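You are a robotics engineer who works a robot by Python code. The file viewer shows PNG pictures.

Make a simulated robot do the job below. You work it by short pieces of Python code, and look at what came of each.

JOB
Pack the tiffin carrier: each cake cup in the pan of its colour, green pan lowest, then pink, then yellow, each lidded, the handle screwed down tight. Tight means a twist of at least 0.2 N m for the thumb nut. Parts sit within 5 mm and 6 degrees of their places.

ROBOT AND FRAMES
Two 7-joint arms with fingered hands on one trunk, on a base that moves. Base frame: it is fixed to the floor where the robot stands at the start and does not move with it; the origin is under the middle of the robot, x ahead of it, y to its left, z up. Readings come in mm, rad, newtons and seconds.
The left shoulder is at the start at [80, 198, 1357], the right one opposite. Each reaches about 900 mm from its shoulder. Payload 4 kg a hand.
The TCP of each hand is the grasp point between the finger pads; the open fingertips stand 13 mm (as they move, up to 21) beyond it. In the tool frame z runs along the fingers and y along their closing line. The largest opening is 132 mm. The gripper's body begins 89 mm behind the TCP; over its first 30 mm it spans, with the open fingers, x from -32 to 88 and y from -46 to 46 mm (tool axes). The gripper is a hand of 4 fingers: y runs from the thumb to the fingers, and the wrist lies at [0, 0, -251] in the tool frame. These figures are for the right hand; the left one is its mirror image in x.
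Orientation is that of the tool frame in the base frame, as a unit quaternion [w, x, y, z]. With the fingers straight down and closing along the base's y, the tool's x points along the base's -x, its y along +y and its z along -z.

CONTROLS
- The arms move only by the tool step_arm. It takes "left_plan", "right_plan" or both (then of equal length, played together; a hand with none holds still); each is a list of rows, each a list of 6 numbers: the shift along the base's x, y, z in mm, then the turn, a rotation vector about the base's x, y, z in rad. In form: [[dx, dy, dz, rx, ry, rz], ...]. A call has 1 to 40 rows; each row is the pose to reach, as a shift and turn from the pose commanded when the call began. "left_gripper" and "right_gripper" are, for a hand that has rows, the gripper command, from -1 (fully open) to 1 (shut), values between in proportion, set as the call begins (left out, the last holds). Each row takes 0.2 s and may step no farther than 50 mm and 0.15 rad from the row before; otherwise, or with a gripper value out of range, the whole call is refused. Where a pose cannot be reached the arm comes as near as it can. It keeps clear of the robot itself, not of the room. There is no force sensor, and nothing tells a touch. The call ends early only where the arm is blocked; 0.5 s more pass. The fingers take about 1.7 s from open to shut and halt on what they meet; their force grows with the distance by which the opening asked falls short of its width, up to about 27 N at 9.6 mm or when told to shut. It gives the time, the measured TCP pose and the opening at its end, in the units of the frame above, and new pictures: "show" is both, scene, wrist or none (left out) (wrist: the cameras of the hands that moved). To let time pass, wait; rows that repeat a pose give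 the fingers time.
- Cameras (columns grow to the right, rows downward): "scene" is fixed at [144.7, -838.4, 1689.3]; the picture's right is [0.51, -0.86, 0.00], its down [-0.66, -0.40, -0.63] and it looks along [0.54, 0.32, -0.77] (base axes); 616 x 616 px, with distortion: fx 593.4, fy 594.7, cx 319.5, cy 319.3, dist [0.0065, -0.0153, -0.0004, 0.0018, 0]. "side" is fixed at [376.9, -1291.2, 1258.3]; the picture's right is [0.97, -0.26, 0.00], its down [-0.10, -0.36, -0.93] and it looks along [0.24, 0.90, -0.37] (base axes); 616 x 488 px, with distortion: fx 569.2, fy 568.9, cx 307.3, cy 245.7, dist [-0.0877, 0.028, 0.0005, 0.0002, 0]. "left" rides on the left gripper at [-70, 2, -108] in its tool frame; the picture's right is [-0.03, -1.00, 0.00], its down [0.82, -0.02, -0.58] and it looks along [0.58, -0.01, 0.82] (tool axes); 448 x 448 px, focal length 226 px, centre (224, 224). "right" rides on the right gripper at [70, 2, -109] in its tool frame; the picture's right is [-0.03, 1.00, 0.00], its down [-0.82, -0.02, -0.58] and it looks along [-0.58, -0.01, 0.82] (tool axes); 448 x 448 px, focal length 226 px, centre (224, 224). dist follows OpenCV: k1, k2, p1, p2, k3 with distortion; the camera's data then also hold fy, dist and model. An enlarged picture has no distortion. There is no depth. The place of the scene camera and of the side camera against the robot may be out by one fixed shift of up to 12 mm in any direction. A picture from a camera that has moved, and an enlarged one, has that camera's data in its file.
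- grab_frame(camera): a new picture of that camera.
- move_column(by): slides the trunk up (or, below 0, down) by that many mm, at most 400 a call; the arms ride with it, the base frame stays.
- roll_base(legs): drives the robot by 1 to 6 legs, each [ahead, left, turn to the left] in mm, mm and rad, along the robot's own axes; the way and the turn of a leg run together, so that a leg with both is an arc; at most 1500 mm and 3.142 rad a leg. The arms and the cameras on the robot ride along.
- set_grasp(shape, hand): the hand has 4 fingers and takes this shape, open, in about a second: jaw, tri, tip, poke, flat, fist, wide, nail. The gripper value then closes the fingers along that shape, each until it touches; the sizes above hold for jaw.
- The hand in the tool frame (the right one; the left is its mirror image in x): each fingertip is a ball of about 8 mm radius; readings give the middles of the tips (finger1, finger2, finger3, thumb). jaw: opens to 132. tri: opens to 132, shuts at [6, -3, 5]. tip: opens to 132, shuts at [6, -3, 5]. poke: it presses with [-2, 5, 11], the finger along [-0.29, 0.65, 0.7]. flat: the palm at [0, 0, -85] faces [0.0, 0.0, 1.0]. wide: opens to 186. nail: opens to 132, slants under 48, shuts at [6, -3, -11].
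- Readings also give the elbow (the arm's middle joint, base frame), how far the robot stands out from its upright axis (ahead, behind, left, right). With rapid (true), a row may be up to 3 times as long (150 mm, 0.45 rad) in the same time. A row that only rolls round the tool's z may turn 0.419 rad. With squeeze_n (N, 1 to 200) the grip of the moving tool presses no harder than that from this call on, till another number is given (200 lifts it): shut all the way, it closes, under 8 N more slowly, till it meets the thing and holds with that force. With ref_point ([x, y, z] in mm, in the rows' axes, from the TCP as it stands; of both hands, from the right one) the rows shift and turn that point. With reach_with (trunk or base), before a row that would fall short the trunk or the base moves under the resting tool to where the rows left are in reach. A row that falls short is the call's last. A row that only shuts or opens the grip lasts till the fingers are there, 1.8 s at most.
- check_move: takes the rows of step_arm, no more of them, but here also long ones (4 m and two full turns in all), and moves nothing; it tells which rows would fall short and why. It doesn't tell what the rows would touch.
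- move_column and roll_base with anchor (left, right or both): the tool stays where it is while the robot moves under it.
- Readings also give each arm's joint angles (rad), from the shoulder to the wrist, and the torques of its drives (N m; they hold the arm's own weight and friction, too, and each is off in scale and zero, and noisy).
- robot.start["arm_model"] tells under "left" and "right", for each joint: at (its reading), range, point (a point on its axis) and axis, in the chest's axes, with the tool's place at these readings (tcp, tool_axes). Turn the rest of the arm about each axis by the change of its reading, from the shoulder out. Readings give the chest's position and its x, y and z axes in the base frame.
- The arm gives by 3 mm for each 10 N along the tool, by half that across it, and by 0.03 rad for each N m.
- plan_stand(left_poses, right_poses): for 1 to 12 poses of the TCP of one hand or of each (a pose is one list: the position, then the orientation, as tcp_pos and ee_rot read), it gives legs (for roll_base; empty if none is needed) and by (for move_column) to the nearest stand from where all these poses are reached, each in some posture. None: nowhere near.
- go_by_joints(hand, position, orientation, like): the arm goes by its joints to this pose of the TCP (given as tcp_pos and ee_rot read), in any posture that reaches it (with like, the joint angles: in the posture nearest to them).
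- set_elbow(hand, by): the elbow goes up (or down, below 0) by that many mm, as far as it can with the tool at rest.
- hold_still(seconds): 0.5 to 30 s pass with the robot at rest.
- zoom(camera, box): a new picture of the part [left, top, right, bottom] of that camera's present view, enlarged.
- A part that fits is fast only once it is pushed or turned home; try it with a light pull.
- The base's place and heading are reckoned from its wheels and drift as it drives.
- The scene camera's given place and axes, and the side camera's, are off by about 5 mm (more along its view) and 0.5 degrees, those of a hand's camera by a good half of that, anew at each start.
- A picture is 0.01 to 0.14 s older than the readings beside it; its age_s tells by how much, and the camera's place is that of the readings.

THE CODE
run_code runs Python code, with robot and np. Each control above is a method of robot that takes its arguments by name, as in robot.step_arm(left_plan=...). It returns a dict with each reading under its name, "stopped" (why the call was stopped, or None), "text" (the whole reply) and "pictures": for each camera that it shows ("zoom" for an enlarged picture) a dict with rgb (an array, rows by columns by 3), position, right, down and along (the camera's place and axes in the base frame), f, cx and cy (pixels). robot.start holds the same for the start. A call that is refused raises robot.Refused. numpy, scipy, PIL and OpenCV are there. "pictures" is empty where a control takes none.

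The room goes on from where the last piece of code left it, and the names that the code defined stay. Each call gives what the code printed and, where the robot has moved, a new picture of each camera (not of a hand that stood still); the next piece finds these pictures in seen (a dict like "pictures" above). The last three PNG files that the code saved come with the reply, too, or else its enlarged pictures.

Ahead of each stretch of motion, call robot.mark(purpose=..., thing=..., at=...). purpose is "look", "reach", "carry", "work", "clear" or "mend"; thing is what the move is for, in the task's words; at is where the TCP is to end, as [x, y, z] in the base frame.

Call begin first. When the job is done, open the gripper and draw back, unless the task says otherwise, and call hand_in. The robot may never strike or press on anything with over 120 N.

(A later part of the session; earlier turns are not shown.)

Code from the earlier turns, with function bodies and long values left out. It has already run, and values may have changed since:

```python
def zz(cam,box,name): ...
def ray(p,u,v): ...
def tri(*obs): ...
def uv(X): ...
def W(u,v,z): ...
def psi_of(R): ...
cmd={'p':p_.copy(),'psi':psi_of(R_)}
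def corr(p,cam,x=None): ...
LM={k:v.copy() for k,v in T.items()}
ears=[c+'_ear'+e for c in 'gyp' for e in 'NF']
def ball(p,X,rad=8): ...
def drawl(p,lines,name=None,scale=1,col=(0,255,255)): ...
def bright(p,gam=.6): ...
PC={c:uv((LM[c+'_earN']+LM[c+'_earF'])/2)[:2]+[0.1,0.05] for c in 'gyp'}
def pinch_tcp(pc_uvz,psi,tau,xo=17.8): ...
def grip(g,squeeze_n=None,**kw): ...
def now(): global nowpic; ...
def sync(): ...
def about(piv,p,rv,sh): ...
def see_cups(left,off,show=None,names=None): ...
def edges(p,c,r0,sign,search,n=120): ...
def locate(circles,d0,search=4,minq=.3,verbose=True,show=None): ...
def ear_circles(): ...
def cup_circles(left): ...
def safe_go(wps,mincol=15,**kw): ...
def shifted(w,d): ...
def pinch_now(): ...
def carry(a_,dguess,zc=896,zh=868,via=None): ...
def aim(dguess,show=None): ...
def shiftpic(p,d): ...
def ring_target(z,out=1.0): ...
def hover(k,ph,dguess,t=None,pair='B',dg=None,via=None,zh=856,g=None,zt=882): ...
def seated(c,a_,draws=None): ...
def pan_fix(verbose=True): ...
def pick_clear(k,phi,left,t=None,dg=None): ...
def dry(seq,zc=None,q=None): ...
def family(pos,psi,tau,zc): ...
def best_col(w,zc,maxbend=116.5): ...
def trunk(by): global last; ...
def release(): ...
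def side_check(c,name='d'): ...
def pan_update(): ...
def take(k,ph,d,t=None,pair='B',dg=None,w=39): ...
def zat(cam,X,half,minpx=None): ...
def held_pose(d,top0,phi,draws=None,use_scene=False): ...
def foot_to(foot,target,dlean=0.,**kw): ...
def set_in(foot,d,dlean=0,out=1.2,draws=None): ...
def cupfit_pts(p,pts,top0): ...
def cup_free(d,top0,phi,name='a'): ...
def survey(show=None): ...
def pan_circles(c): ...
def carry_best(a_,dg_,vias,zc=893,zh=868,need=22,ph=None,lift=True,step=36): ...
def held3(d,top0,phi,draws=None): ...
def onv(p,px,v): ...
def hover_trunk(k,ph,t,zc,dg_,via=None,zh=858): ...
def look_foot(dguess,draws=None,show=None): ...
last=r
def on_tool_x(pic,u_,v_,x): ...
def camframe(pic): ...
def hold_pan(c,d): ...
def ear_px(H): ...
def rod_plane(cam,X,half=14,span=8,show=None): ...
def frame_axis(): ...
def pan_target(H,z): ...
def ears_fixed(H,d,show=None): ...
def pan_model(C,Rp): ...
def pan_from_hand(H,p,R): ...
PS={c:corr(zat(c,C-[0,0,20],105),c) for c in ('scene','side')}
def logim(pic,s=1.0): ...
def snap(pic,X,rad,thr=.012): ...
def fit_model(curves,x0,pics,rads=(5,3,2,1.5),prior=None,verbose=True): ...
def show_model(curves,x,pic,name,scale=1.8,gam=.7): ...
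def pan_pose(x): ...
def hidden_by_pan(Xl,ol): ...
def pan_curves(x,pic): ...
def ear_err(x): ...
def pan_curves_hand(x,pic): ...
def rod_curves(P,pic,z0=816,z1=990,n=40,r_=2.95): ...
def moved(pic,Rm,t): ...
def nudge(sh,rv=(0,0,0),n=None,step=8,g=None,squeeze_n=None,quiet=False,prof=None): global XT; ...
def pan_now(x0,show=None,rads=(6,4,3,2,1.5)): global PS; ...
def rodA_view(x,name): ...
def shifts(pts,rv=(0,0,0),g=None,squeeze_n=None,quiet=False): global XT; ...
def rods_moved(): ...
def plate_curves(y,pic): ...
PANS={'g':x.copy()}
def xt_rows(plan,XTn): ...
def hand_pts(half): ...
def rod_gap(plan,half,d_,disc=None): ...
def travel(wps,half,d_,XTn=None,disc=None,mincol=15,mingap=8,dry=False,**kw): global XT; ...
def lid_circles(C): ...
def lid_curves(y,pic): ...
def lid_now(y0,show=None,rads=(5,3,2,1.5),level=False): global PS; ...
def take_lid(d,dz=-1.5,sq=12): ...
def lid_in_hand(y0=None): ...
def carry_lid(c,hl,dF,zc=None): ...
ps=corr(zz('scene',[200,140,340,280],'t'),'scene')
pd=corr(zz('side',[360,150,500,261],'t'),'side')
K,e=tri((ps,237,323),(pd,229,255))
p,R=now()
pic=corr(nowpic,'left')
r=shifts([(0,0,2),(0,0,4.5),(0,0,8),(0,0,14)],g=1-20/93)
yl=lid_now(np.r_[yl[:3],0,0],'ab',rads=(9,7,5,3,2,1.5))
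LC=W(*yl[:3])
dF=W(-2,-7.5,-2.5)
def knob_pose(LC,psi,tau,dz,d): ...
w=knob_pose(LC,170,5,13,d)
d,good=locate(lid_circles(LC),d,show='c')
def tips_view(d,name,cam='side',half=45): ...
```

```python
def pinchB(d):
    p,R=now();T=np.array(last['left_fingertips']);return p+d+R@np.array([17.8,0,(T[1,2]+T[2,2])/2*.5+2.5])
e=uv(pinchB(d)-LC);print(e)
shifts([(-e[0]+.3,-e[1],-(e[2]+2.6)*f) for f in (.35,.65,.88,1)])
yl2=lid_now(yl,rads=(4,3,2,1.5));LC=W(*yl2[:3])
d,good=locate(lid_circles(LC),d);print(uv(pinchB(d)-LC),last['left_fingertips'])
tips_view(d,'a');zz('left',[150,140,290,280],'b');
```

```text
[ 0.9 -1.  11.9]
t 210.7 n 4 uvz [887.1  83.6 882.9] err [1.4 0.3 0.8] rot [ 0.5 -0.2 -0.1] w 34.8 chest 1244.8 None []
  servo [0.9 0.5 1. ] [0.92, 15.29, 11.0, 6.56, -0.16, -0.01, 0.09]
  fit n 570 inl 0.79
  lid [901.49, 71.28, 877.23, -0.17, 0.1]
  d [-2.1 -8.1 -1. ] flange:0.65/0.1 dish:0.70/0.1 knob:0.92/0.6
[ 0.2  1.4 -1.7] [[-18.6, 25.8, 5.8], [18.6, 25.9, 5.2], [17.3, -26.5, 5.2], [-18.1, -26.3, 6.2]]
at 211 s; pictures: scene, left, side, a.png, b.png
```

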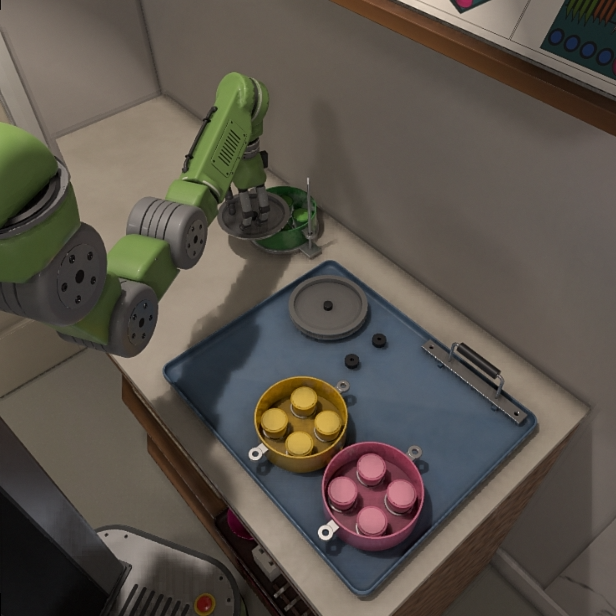

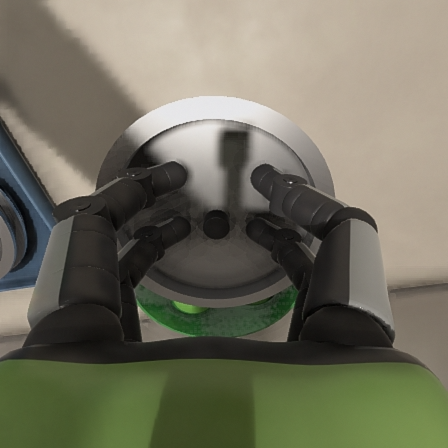

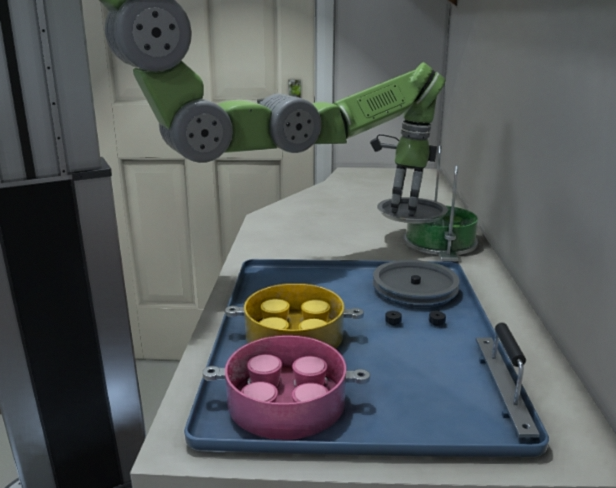

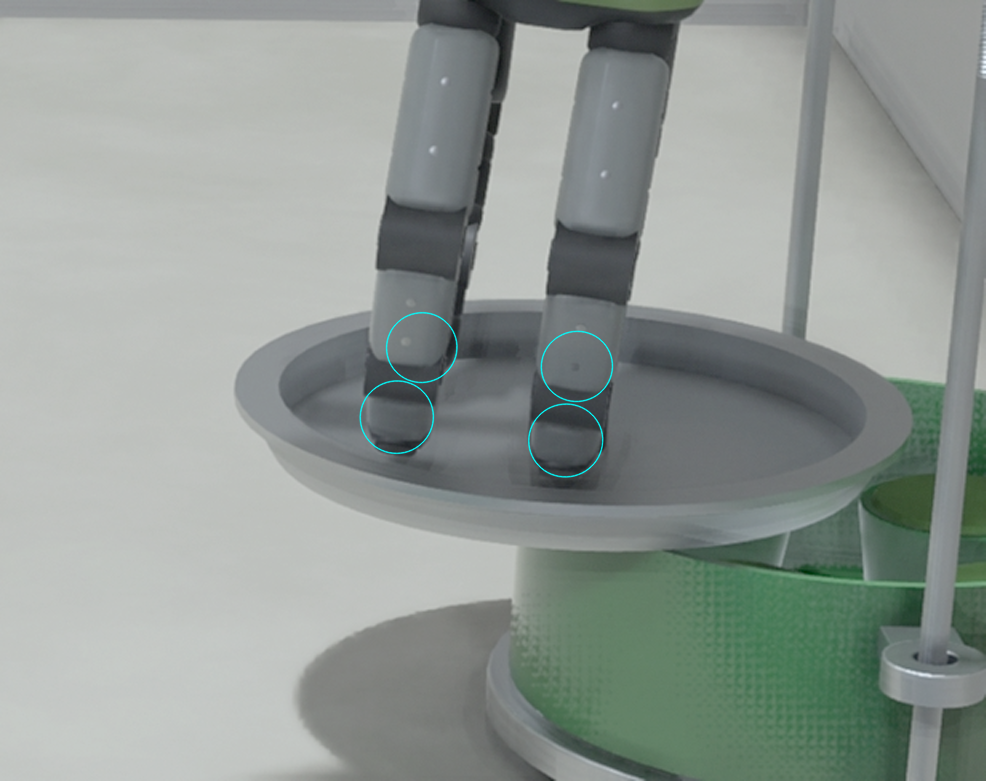

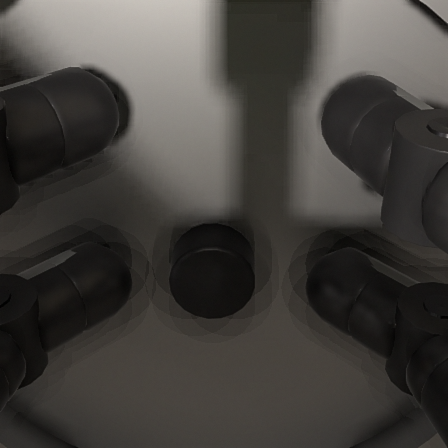

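```python
shifts([(0,-1.0,-1.1)])
d,good=locate(lid_circles(LC),d);e=uv(pinchB(d)-LC);print(e,last['left_fingertips'])
r=grip(1,squeeze_n=22);sync();print(r['left_fingertips'],r['left_gripper_width'])
yl2=lid_now(yl2,rads=(4,3,2,1.5))
h1,y,pic=lid_in_hand(np.array([17.8,0,2.5]));show_model(lid_curves,y,pic,'c',1.8)
zz('left',[150,140,290,280],'b');tips_view(d,'a')
```

```text
t 211.4 n 1 uvz [886.9  82.4 882.5] err [ 0.2 -0.4  0.5] rot [ 0.5 -0.2  0. ] w 34.3 chest 1244.7 None []
  servo [-1.6  1.2 -0.7] [0.09, 15.16, 10.81, 6.18, 0.04, 0.11, 0.02]
  d [-0.7 -9.7  0.3] flange:0.60/0.1 dish:0.71/0.1 knob:0.92/0.6
[-0. -0. -2.] [[-18.6, 25.8, 5.8], [19.1, 24.9, 4.5], [17.3, -26.5, 5.2], [-18.1, -26.3, 6.2]]
t 213.1 n 1 uvz [886.5  82.1 882. ] err [ 1.4 -1.9  0.7] rot [ 0.5 -0.2 -0.1] w 2.7 chest 1244.7 None []
[[-17.9, 5.6, 3.6], [17.8, 13.0, 4.9], [18.3, -13.7, 4.7], [-17.8, -4.6, 4.0]] 2.7
  fit n 569 inl 0.8
  lid [901.56, 71.54, 877.17, -0.17, 0.1]
  fit n 230 inl 0.81
  lid in hand [18.01, -0.63, 5.42] tilt [-0.47, -0.25]
at 213 s; pictures: scene, left, side, c.png, b.png, a.png
```

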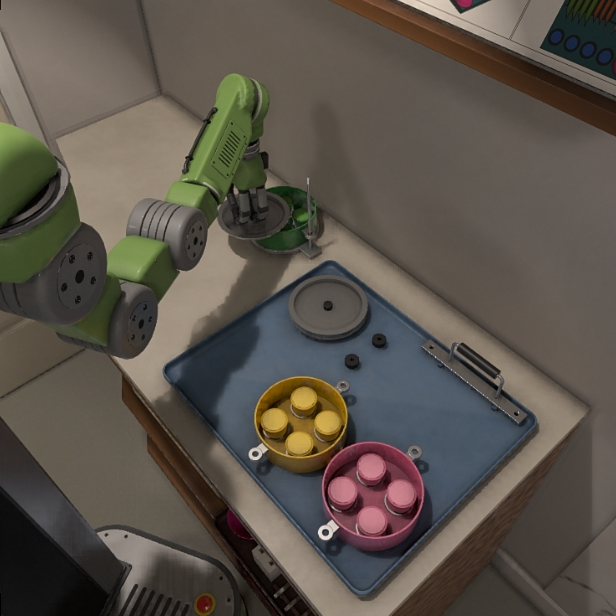

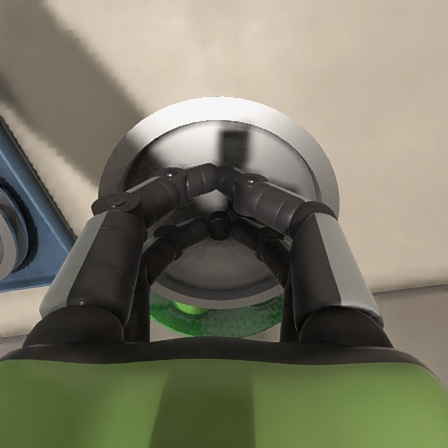

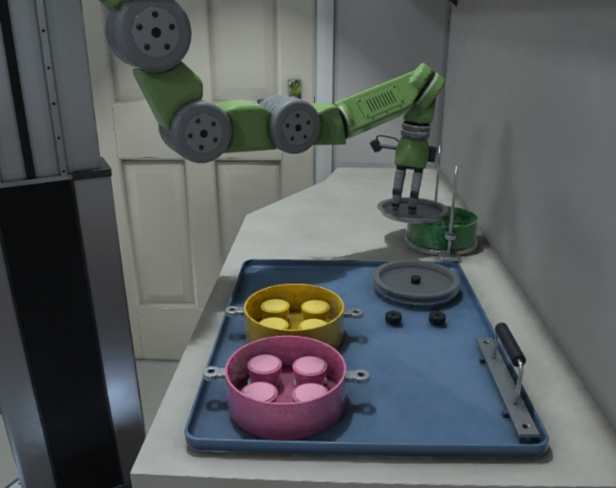

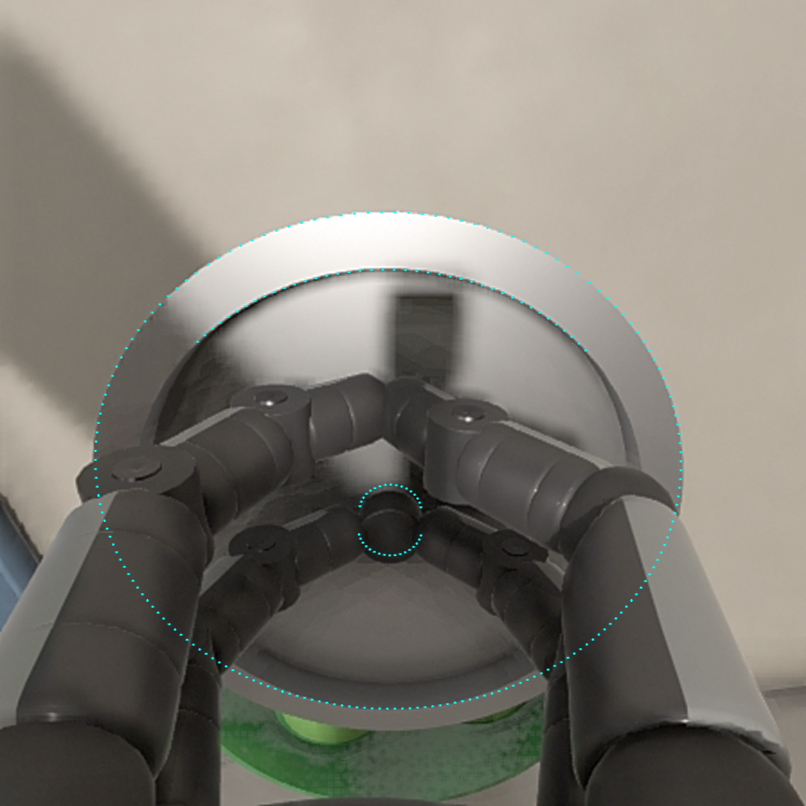

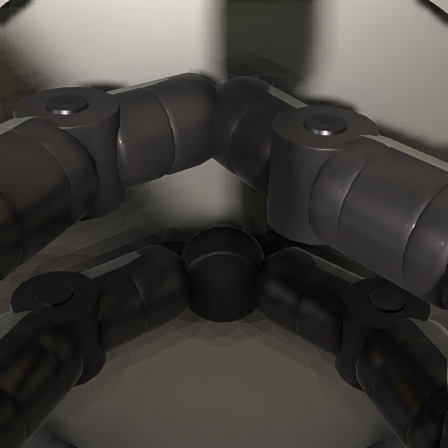

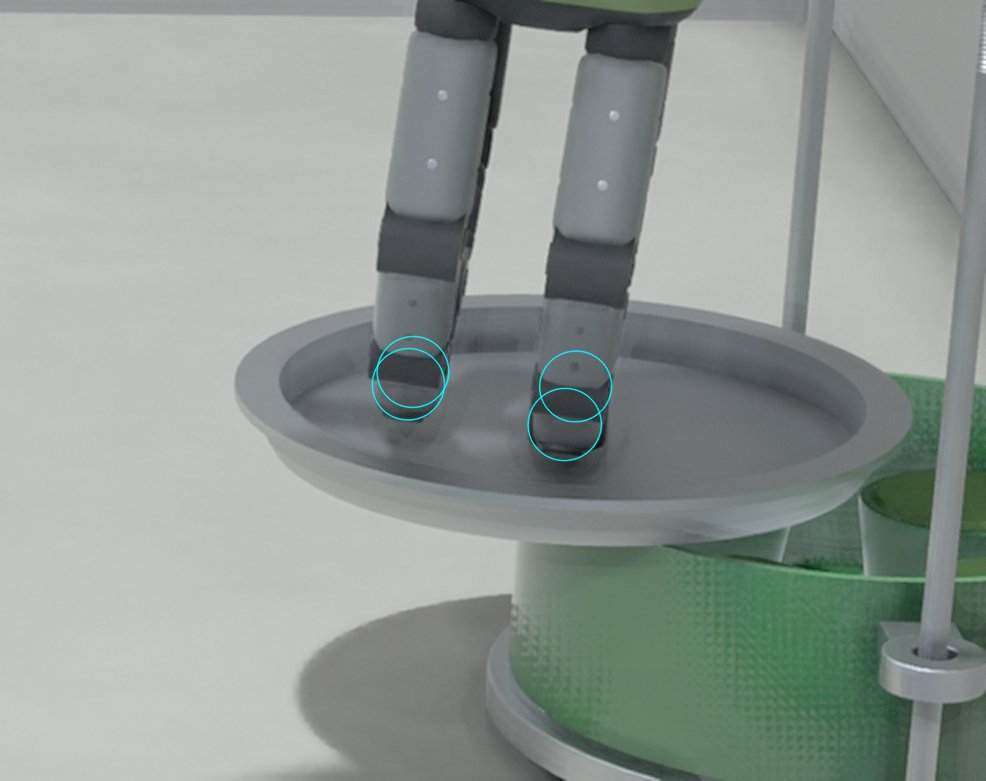

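```python
def lid_in_hand(h0,n0=None,show=None):
    p,R=now();pic=corr(robot.zoom(camera='left',box=[60,20,390,350])['pictures']['zoom'],'left')
    C=p+R@h0;n=np.array([0,0,1.]) if n0 is None else R@n0
    y=fit_model(lid_curves,np.r_[uv(C),np.degrees(-uv(n)[1]),np.degrees(uv(n)[0])],[pic],rads=(7,5,3,2,1.5));C,Rp=pan_pose(np.r_[y[:3],90,y[3:]])
    h=R.T@(C-p);n=R.T@Rp[:,2];print('  lid in hand',h.round(2).tolist(),'tilt',np.degrees(n)[:2].round(2).tolist())
    if show: show_model(lid_curves,y,pic,show,1.6)
    return h,n
h1,n1=lid_in_hand(np.array([17.8,0,2.5]))
robot.mark(purpose='mend',thing='lid',at=W(965,60,868).round().tolist())
r=shifts([(0,0,2.5),(0,0,5.5)]);print(r['left_fingertips'])
h2,n2=lid_in_hand(h1,n1,'c')
yl2=lid_now(np.r_[yl2[:3]+[0,0,5],0,0],'ab')
```

```text
fit n 224 inl 0.94
  lid in hand [17.9, -0.64, 2.41] tilt [-4.86, -0.24]
t 214.0 n 2 uvz [886.2  81.  886.6] err [ 1.4 -2.6  0.9] rot [ 0.5 -0.2 -0.1] w 3.2 chest 1244.7 None []
  servo [ 1.1  0.1 -0.8] [1.0, 17.07, 11.93, 6.86, -0.11, 0.0, 0.1]
[[-17.9, 5.6, 3.6], [17.8, 13.0, 4.9], [18.3, -13.7, 4.7], [-18.4, -3.0, 3.5]]
  fit n 226 inl 0.92
  lid in hand [17.9, -0.66, 2.34] tilt [-4.65, -0.31]
  fit n 574 inl 0.82
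  lid [902.21, 70.73, 881.5, 0.05, 0.37]
at 214 s; pictures: scene, left, side, c.png, a.png, b.png
```

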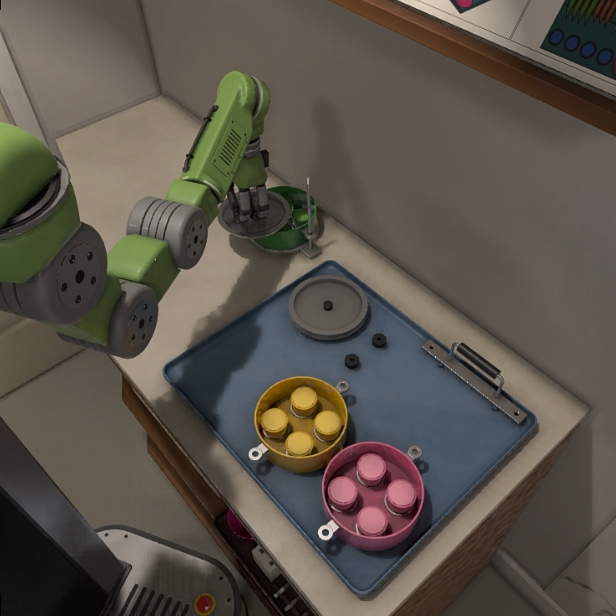

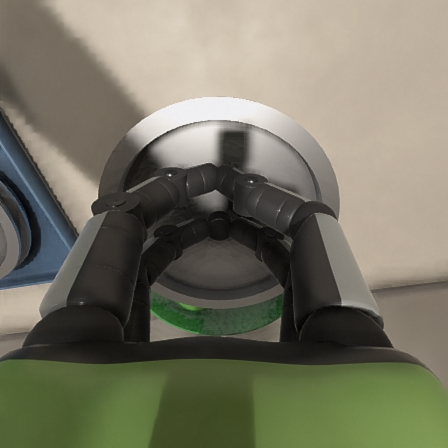

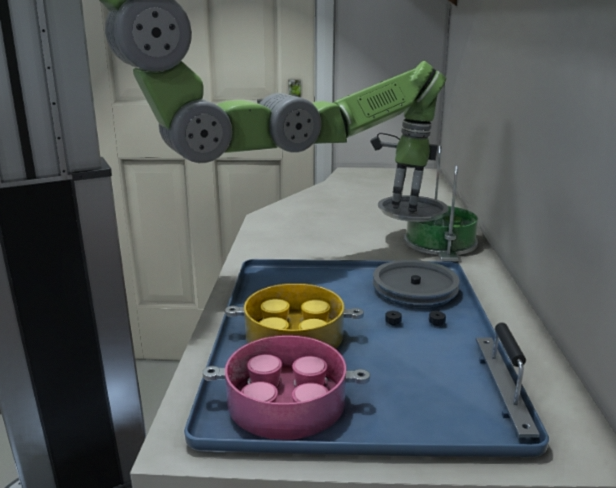

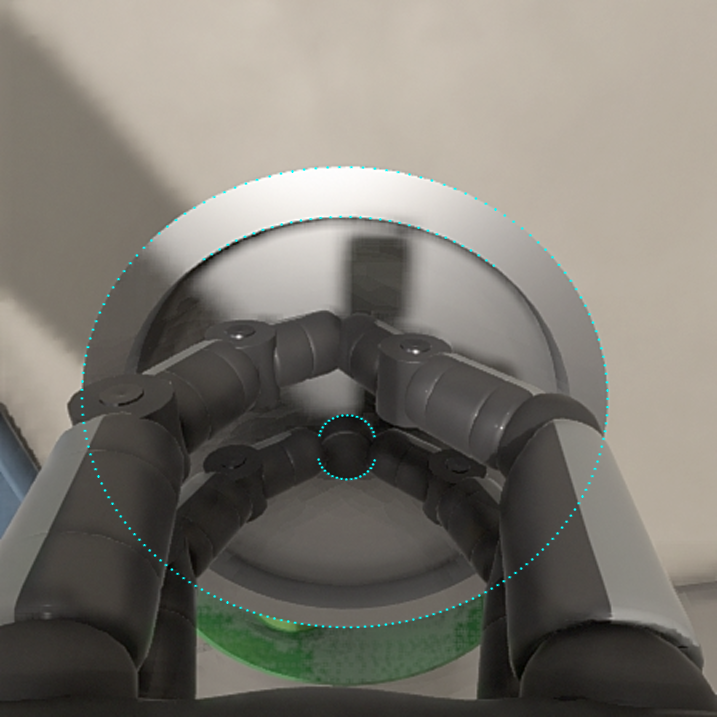

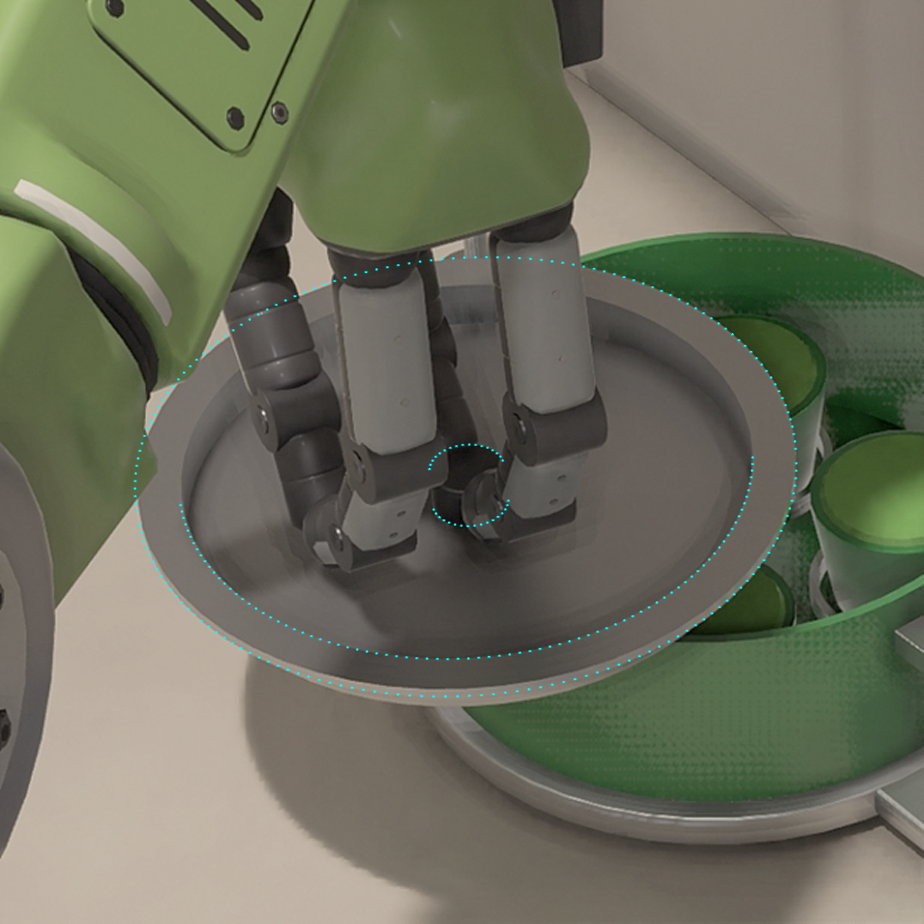

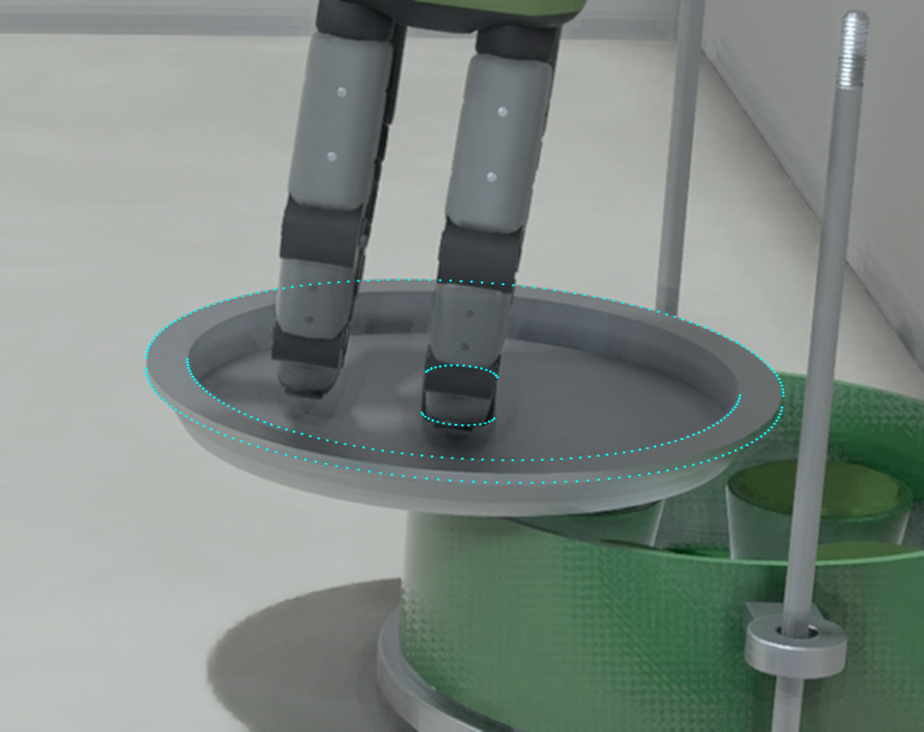

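```python
xg=pan_now(PANS['g'],rads=(3,2,1.5))
T=np.array([964.7,60.2]);s=T-yl2[:2]
P=cmd['p']+W(s[0],s[1],0)
travel([((cmd['p']+P)/2+W(0,-2,2),170,5),(P,170,5)],14,d,blend=25,step=25,slow_end=(8,6))
h2,n2=lid_in_hand(h2,n2)
yl2=lid_now(np.r_[T,yl2[2],0,0],'ab',rads=(7,5,3,2,1.5));print(yl2[:3]-PANS['g'][:3])
```

```text
fit n 715 inl 0.7
  pan [964.55, 60.62, 864.23, 91.3, -0.43, 0.31] ears less rods [[-0.7, -0.3, -147.8], [-0.1, -1.4, -146.4]]
  rows 5 {'col': 139.0, 'err': 0.0, 'speed': 0.54, 'q6': 2.45, 'elbow': 1091.0} rod gap ((np.float64(36.0), 'rodB_top', 4), np.float64(46.4)) every row is in reach
t 215.6 n 5 uvz [948.8  70.2 885.7] err [ 0.5 -3.   0.9] rot [ 0.5 -0.1 -0.1] w 3.2 chest 1244.9 None []
  servo [-0.7 -1.  -0.3] col 168 [1.52, 0.72, 0.6, 0.46, 2.23, 2.32, 0.05]
  fit n 217 inl 0.9
  lid in hand [17.91, -0.68, 2.37] tilt [-4.72, -0.23]
  fit n 575 inl 0.79
  lid [963.43, 60.11, 880.71, 0.02, 0.32]
[-1.2 -0.1 16.3]
at 216 s; pictures: scene, left, side, a.png, b.png
```

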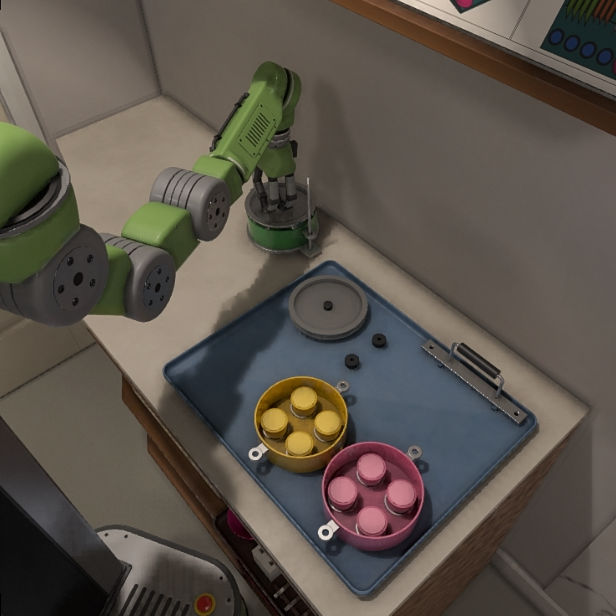

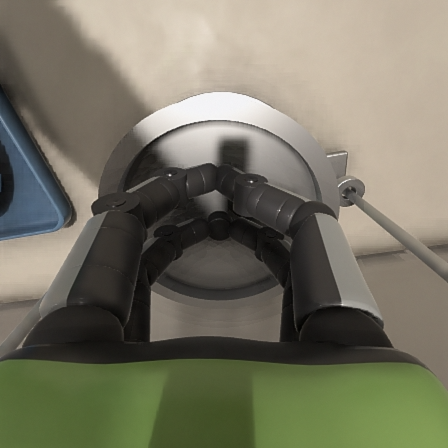

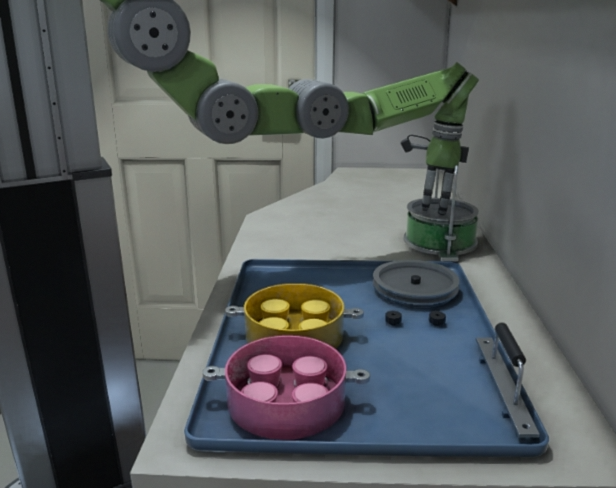

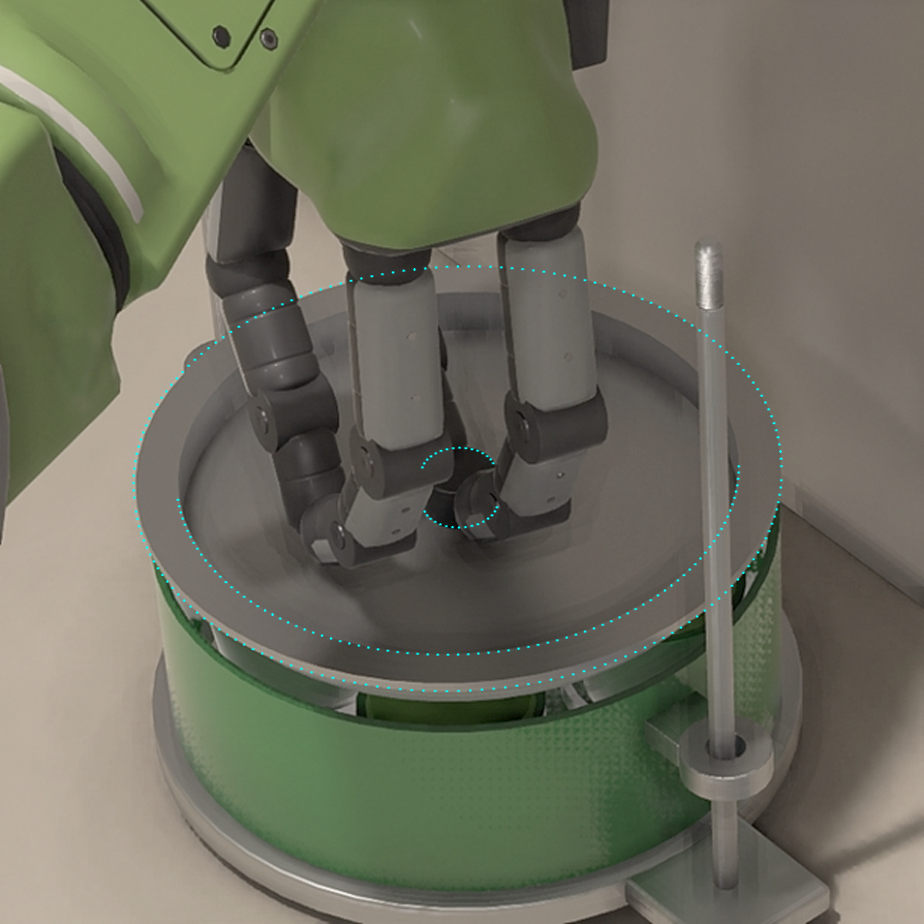

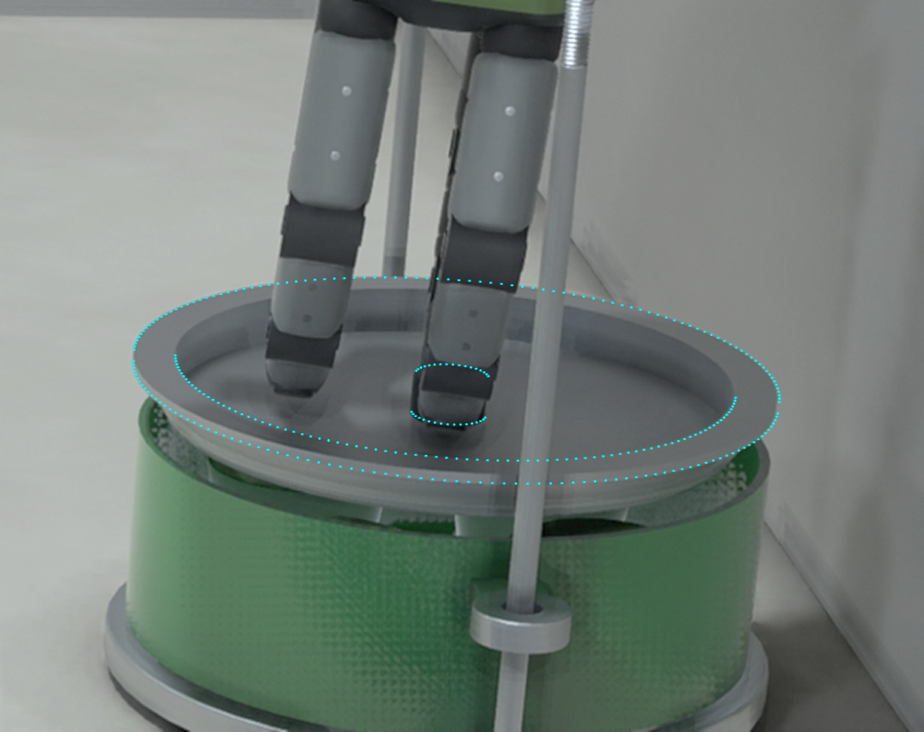

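```python
def seat_lid(c,yl2,show='ab'):
    x_=PANS[c];s=x_[:2]+[0,.15]-yl2[:2];dz=x_[2]+1.9-yl2[2]-.5
    shifts([(s[0],s[1],dz*f) for f in (.15,.42,.68,.88,1)])
    y=lid_now(np.r_[x_[:2],x_[2]+2,0,0],show,rads=(5,3,2,1.5));print('  lid less pan',(y[:3]-x_[:3]).round(2),last['left_joint torques']);return y
def free_lid(c,y):
    robot.mark(purpose='clear',thing='lid',at=(cmd['p']+[0,0,40]).round().tolist())
    r=grip(1-34/93);sync();print(r['left_fingertips'])
    y=lid_now(y,'ab',rads=(3,2,1.5));print('  lid less pan',(y[:3]-PANS[c][:3]).round(2));return y
yl2=seat_lid('g',yl2)
if yl2[2]-PANS['g'][2]<3.2 and np.hypot(*yl2[3:])<1: yl2=free_lid('g',yl2)
```

```text
t 216.9 n 5 uvz [950.5  70.7 869.7] err [ 1.7 -1.7  0. ] rot [ 0.5 -0.2 -0.1] w 3.2 chest 1244.9 None []
  servo [ 1.2 -0.8  0.8] [0.85, 19.2, 12.29, 7.39, -0.09, 0.08, 0.07]
  fit n 573 inl 0.74
  lid [964.72, 60.56, 866.49, -0.07, 0.14]
  lid less pan [0.1 0.4 2.1] [0.85, 19.2, 12.29, 7.39, -0.09, 0.08, 0.07]
t 218.0 n 1 uvz [950.3  71.7 872.3] err [0.3 0.2 1.8] rot [ 0.7 -0.3  0. ] w 33.7 chest 1244.9 None []
[[-18.0, 25.0, 5.4], [18.5, 25.6, 5.8], [17.4, -26.7, 6.2], [-17.8, -24.7, 5.0]]
  fit n 571 inl 0.8
  lid [964.82, 60.01, 866.39, -0.18, 0.09]
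  lid less pan [ 0.2 -0.2  2. ]
at 218 s; pictures: scene, left, side, a.png, b.png
```

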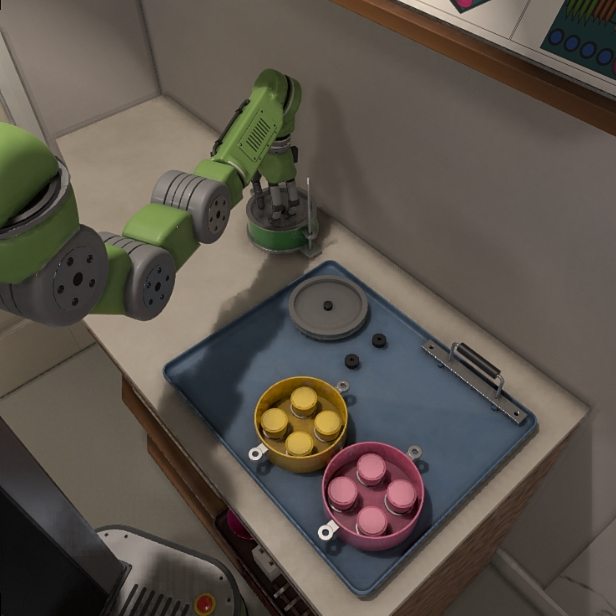

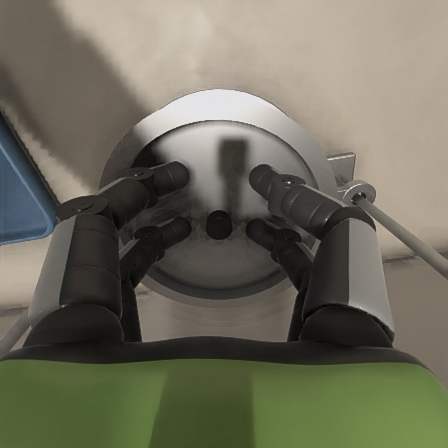

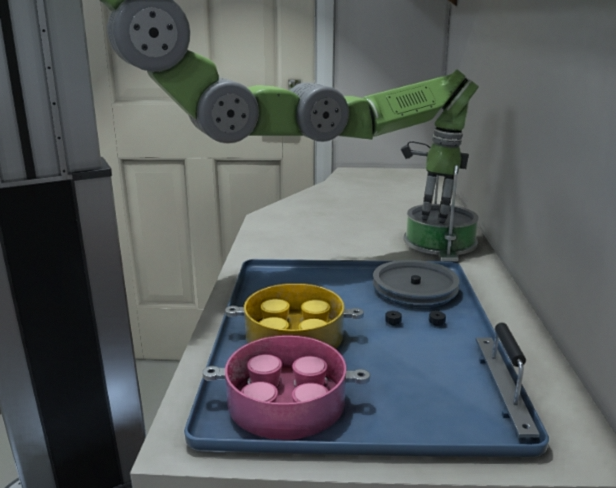

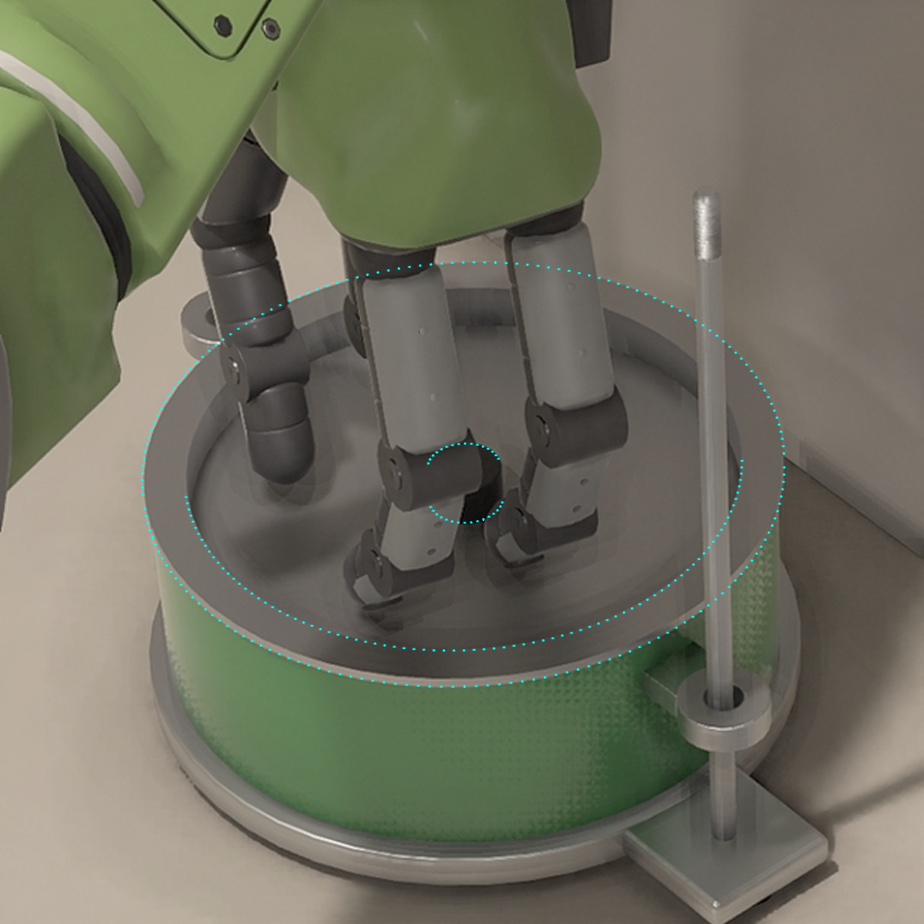

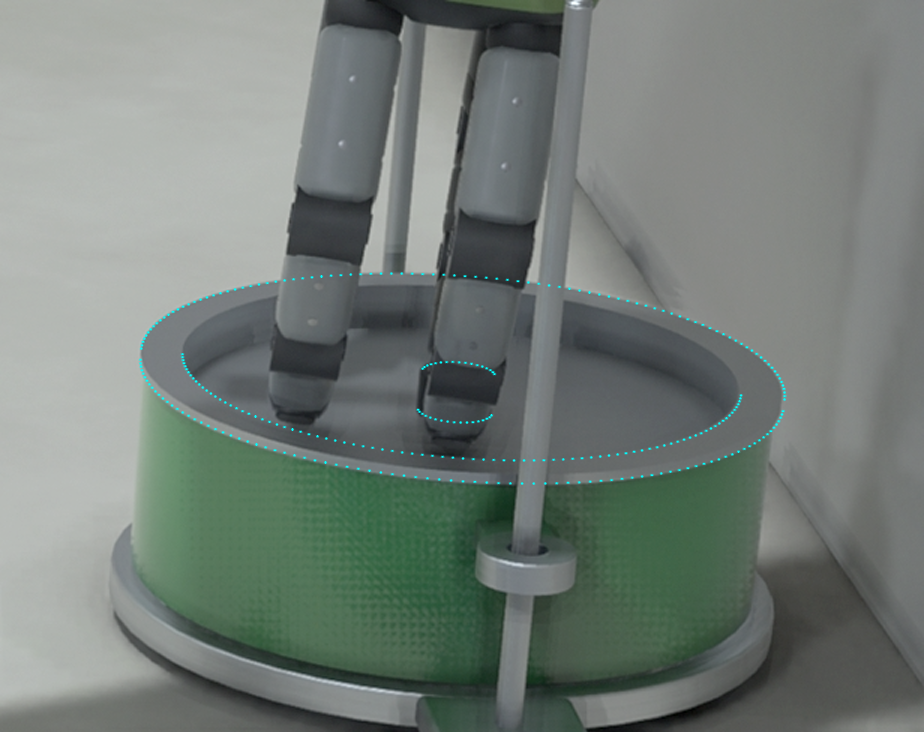

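```python
LIDS={'g':yl2.copy()}
robot.mark(purpose='clear',thing='lid',at=(cmd['p']+[0,0,128]).round().tolist())
trunk(128);print(uv(cmd['p']))
dP=W(4.5,1.7,1.2);c=uv(cmd['p'])
wps=[(W(845,30,c[2]+8),178,4),(W(790,-330,925),212,0),(W(*PC['p'],893)+W(25,45,0)-dP,221.4,0),(W(*PC['p'],872)-dP,221.4,0)]
travel(wps,60,W(-2,-8,-1),(0,0),dry=True,blend=[70,80,25],step=46)
print(np.degrees(np.arctan2(*uv(LM['p_earF']-LM['p_earN'])[[1,0]])))
```

```text
trunk 1367.8 None [ -0.   -0.6 128.9] [-780.0, 60.0]
[949.2  72.1 998.5]
  rows 19 {'col': 51.0, 'err': 0.0, 'speed': 1.17, 'q6': 2.71, 'elbow': 1059.0} rod gap ((np.float64(20.8), 'rodB_top', 0), np.float64(50.0)) every row is in reach
1.4056588334588613
at 220 s; pictures: scene, right, left, side
```

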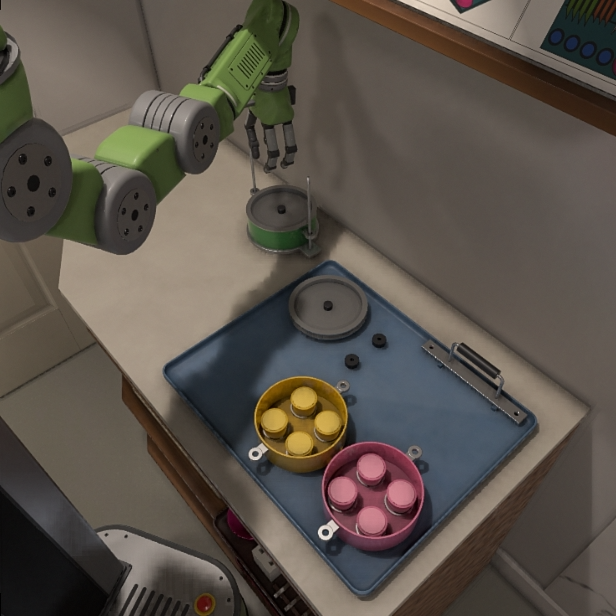

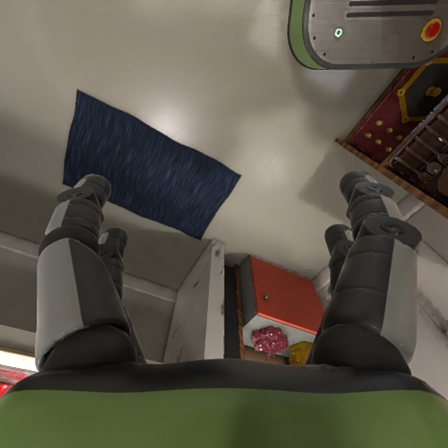

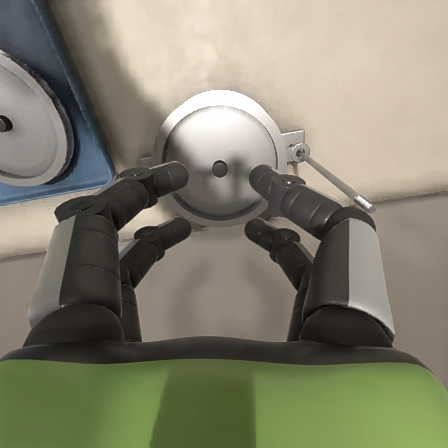

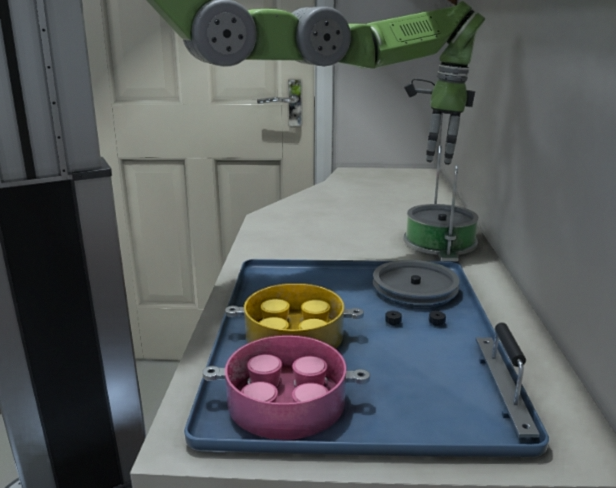

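```python
robot.mark(purpose='reach',thing='pink pan',at=W(*PC['p'],843).round().tolist())
travel(wps,60,W(-2,-8,-1),(0,0),blend=[70,80,25],step=46,g=1-160/93)
print(last['left_fingertips'])
def take_pan(c,d):
    cs=pan_circles(c)+[(k,LM[k],5.0,1) for k in (c+'_earN',c+'_earF')]
    d,good=locate(cs,d);p,R=now();print('  hover',uv(p+d-W(*PC[c],843)),psi_of(R)%360)
    if good<3: raise RuntimeError('not located')
    safe_go([(W(*PC[c],843)-d,cmd['psi'],0)])
    d,good=locate(cs,d);p,R=now();e=uv(p+d-W(*PC[c],843));print('  at',e)
    if np.hypot(*e[:2])>2.6 or good<3: raise RuntimeError('off')
    r=grip(1,squeeze_n=25);sync();print(r['left_fingertips'],r['left_gripper_width'])
    pan_update();d,good=locate(pan_circles(c)+[(k,LM[k],5.0,1) for k in (c+'_earN',c+'_earF')],d)
    H=hold_pan(c,d);print(H);return H,d
ears=[e for e in ears if not e.startswith('g')]
HP,d=take_pan('p',dP)
```

```text
rows 19 {'col': 51.0, 'err': 0.0, 'speed': 1.17, 'q6': 2.71, 'elbow': 1059.0} rod gap ((np.float64(20.8), 'rodB_top', 0), np.float64(50.0)) every row is in reach
t 224.8 n 19 uvz [ 683.7 -512.   871.5] err [ 1.  -1.7  0.7] rot [0.6 0.2 0. ] w 159.7 chest 1370.7 None []
  servo [-0.1 -1.2 -0.5] col 97 [0.13, -0.11, 0.55, 1.43, 2.23, 2.4, 2.29]
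[[-18.0, 88.0, -3.0], [18.3, 88.1, -2.8], [18.5, -88.1, -2.9], [-19.0, -88.2, -4.0]]
  d [4.5 3.  1.7] rimp:0.76/0.1 cupp45:1.00/0.2 cupp135:0.99/0.2 cupp225:1.00/0.1 cupp315:0.99/0.1 p_earN:0.87/0.3 p_earF:0.82/0.3
  hover [-0.1  0.1 29. ] 221.49326601913637
t 225.8 n 3 uvz [ 686.6 -512.2  842.9] err [ 3.9 -0.6  1.6] rot [0.6 0.2 0. ] w 159.7 chest 1370.7 None []
  servo [ 1.3 -0.5  1.1] col 103 97.0 [0.13, -0.07, 0.46, 1.41, 2.32, 2.27, 2.38]
  d [4.7 2.2 1.4] rimp:0.64/0.1 cupp45:0.98/0.2 cupp135:0.95/0.3 cupp225:1.00/0.1 cupp315:1.00/0.2 p_earN:0.83/0.2 p_earF:0.97/0.4
  at [ 1.5 -1.2  0.9]
t 227.1 n 1 uvz [ 686.6 -512.1  843.3] err [ 2.5 -0.1  0.8] rot [0.7 0.1 0.1] w 140.2 chest 1370.7 None []
[[-18.2, 76.1, 2.4], [17.9, 74.4, 2.9], [18.1, -79.7, 0.1], [-19.0, -78.6, 0.2]] 140.2
  ears moved {'y_earN': [-0.0, -0.1], 'p_earN': [-0.1, 0.1], 'p_earF': [-0.2, -0.1]}
  d [4.7 2.2 1.5] rimp:0.67/0.1 cupp45:1.00/0.2 cupp135:0.95/0.3 cupp225:1.00/0.1 cupp315:0.97/0.2 p_earN:0.83/0.2 p_earF:1.00/0.4
{'N': array([-71.3, -61.6,  -3.9]), 'F': array([70.2, 57.7, -4.5]), 'C': array([ -0.4,  -2. , -13.2]), 'n': array([ 0., -0., -1.]), 'px': {'N': (array([-0., -0.,  0.]), (np.float64(5.23), np.float64(0.82))), 'F': (array([ 0.2,  0.2, -0. ]), (np.float64(4.65), np.float64(1.0)))}, 'c': 'p'}
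at 227 s; pictures: scene, left, side, 2596_zoom.png, 2600_zoom.png, 2602_zoom.png
```

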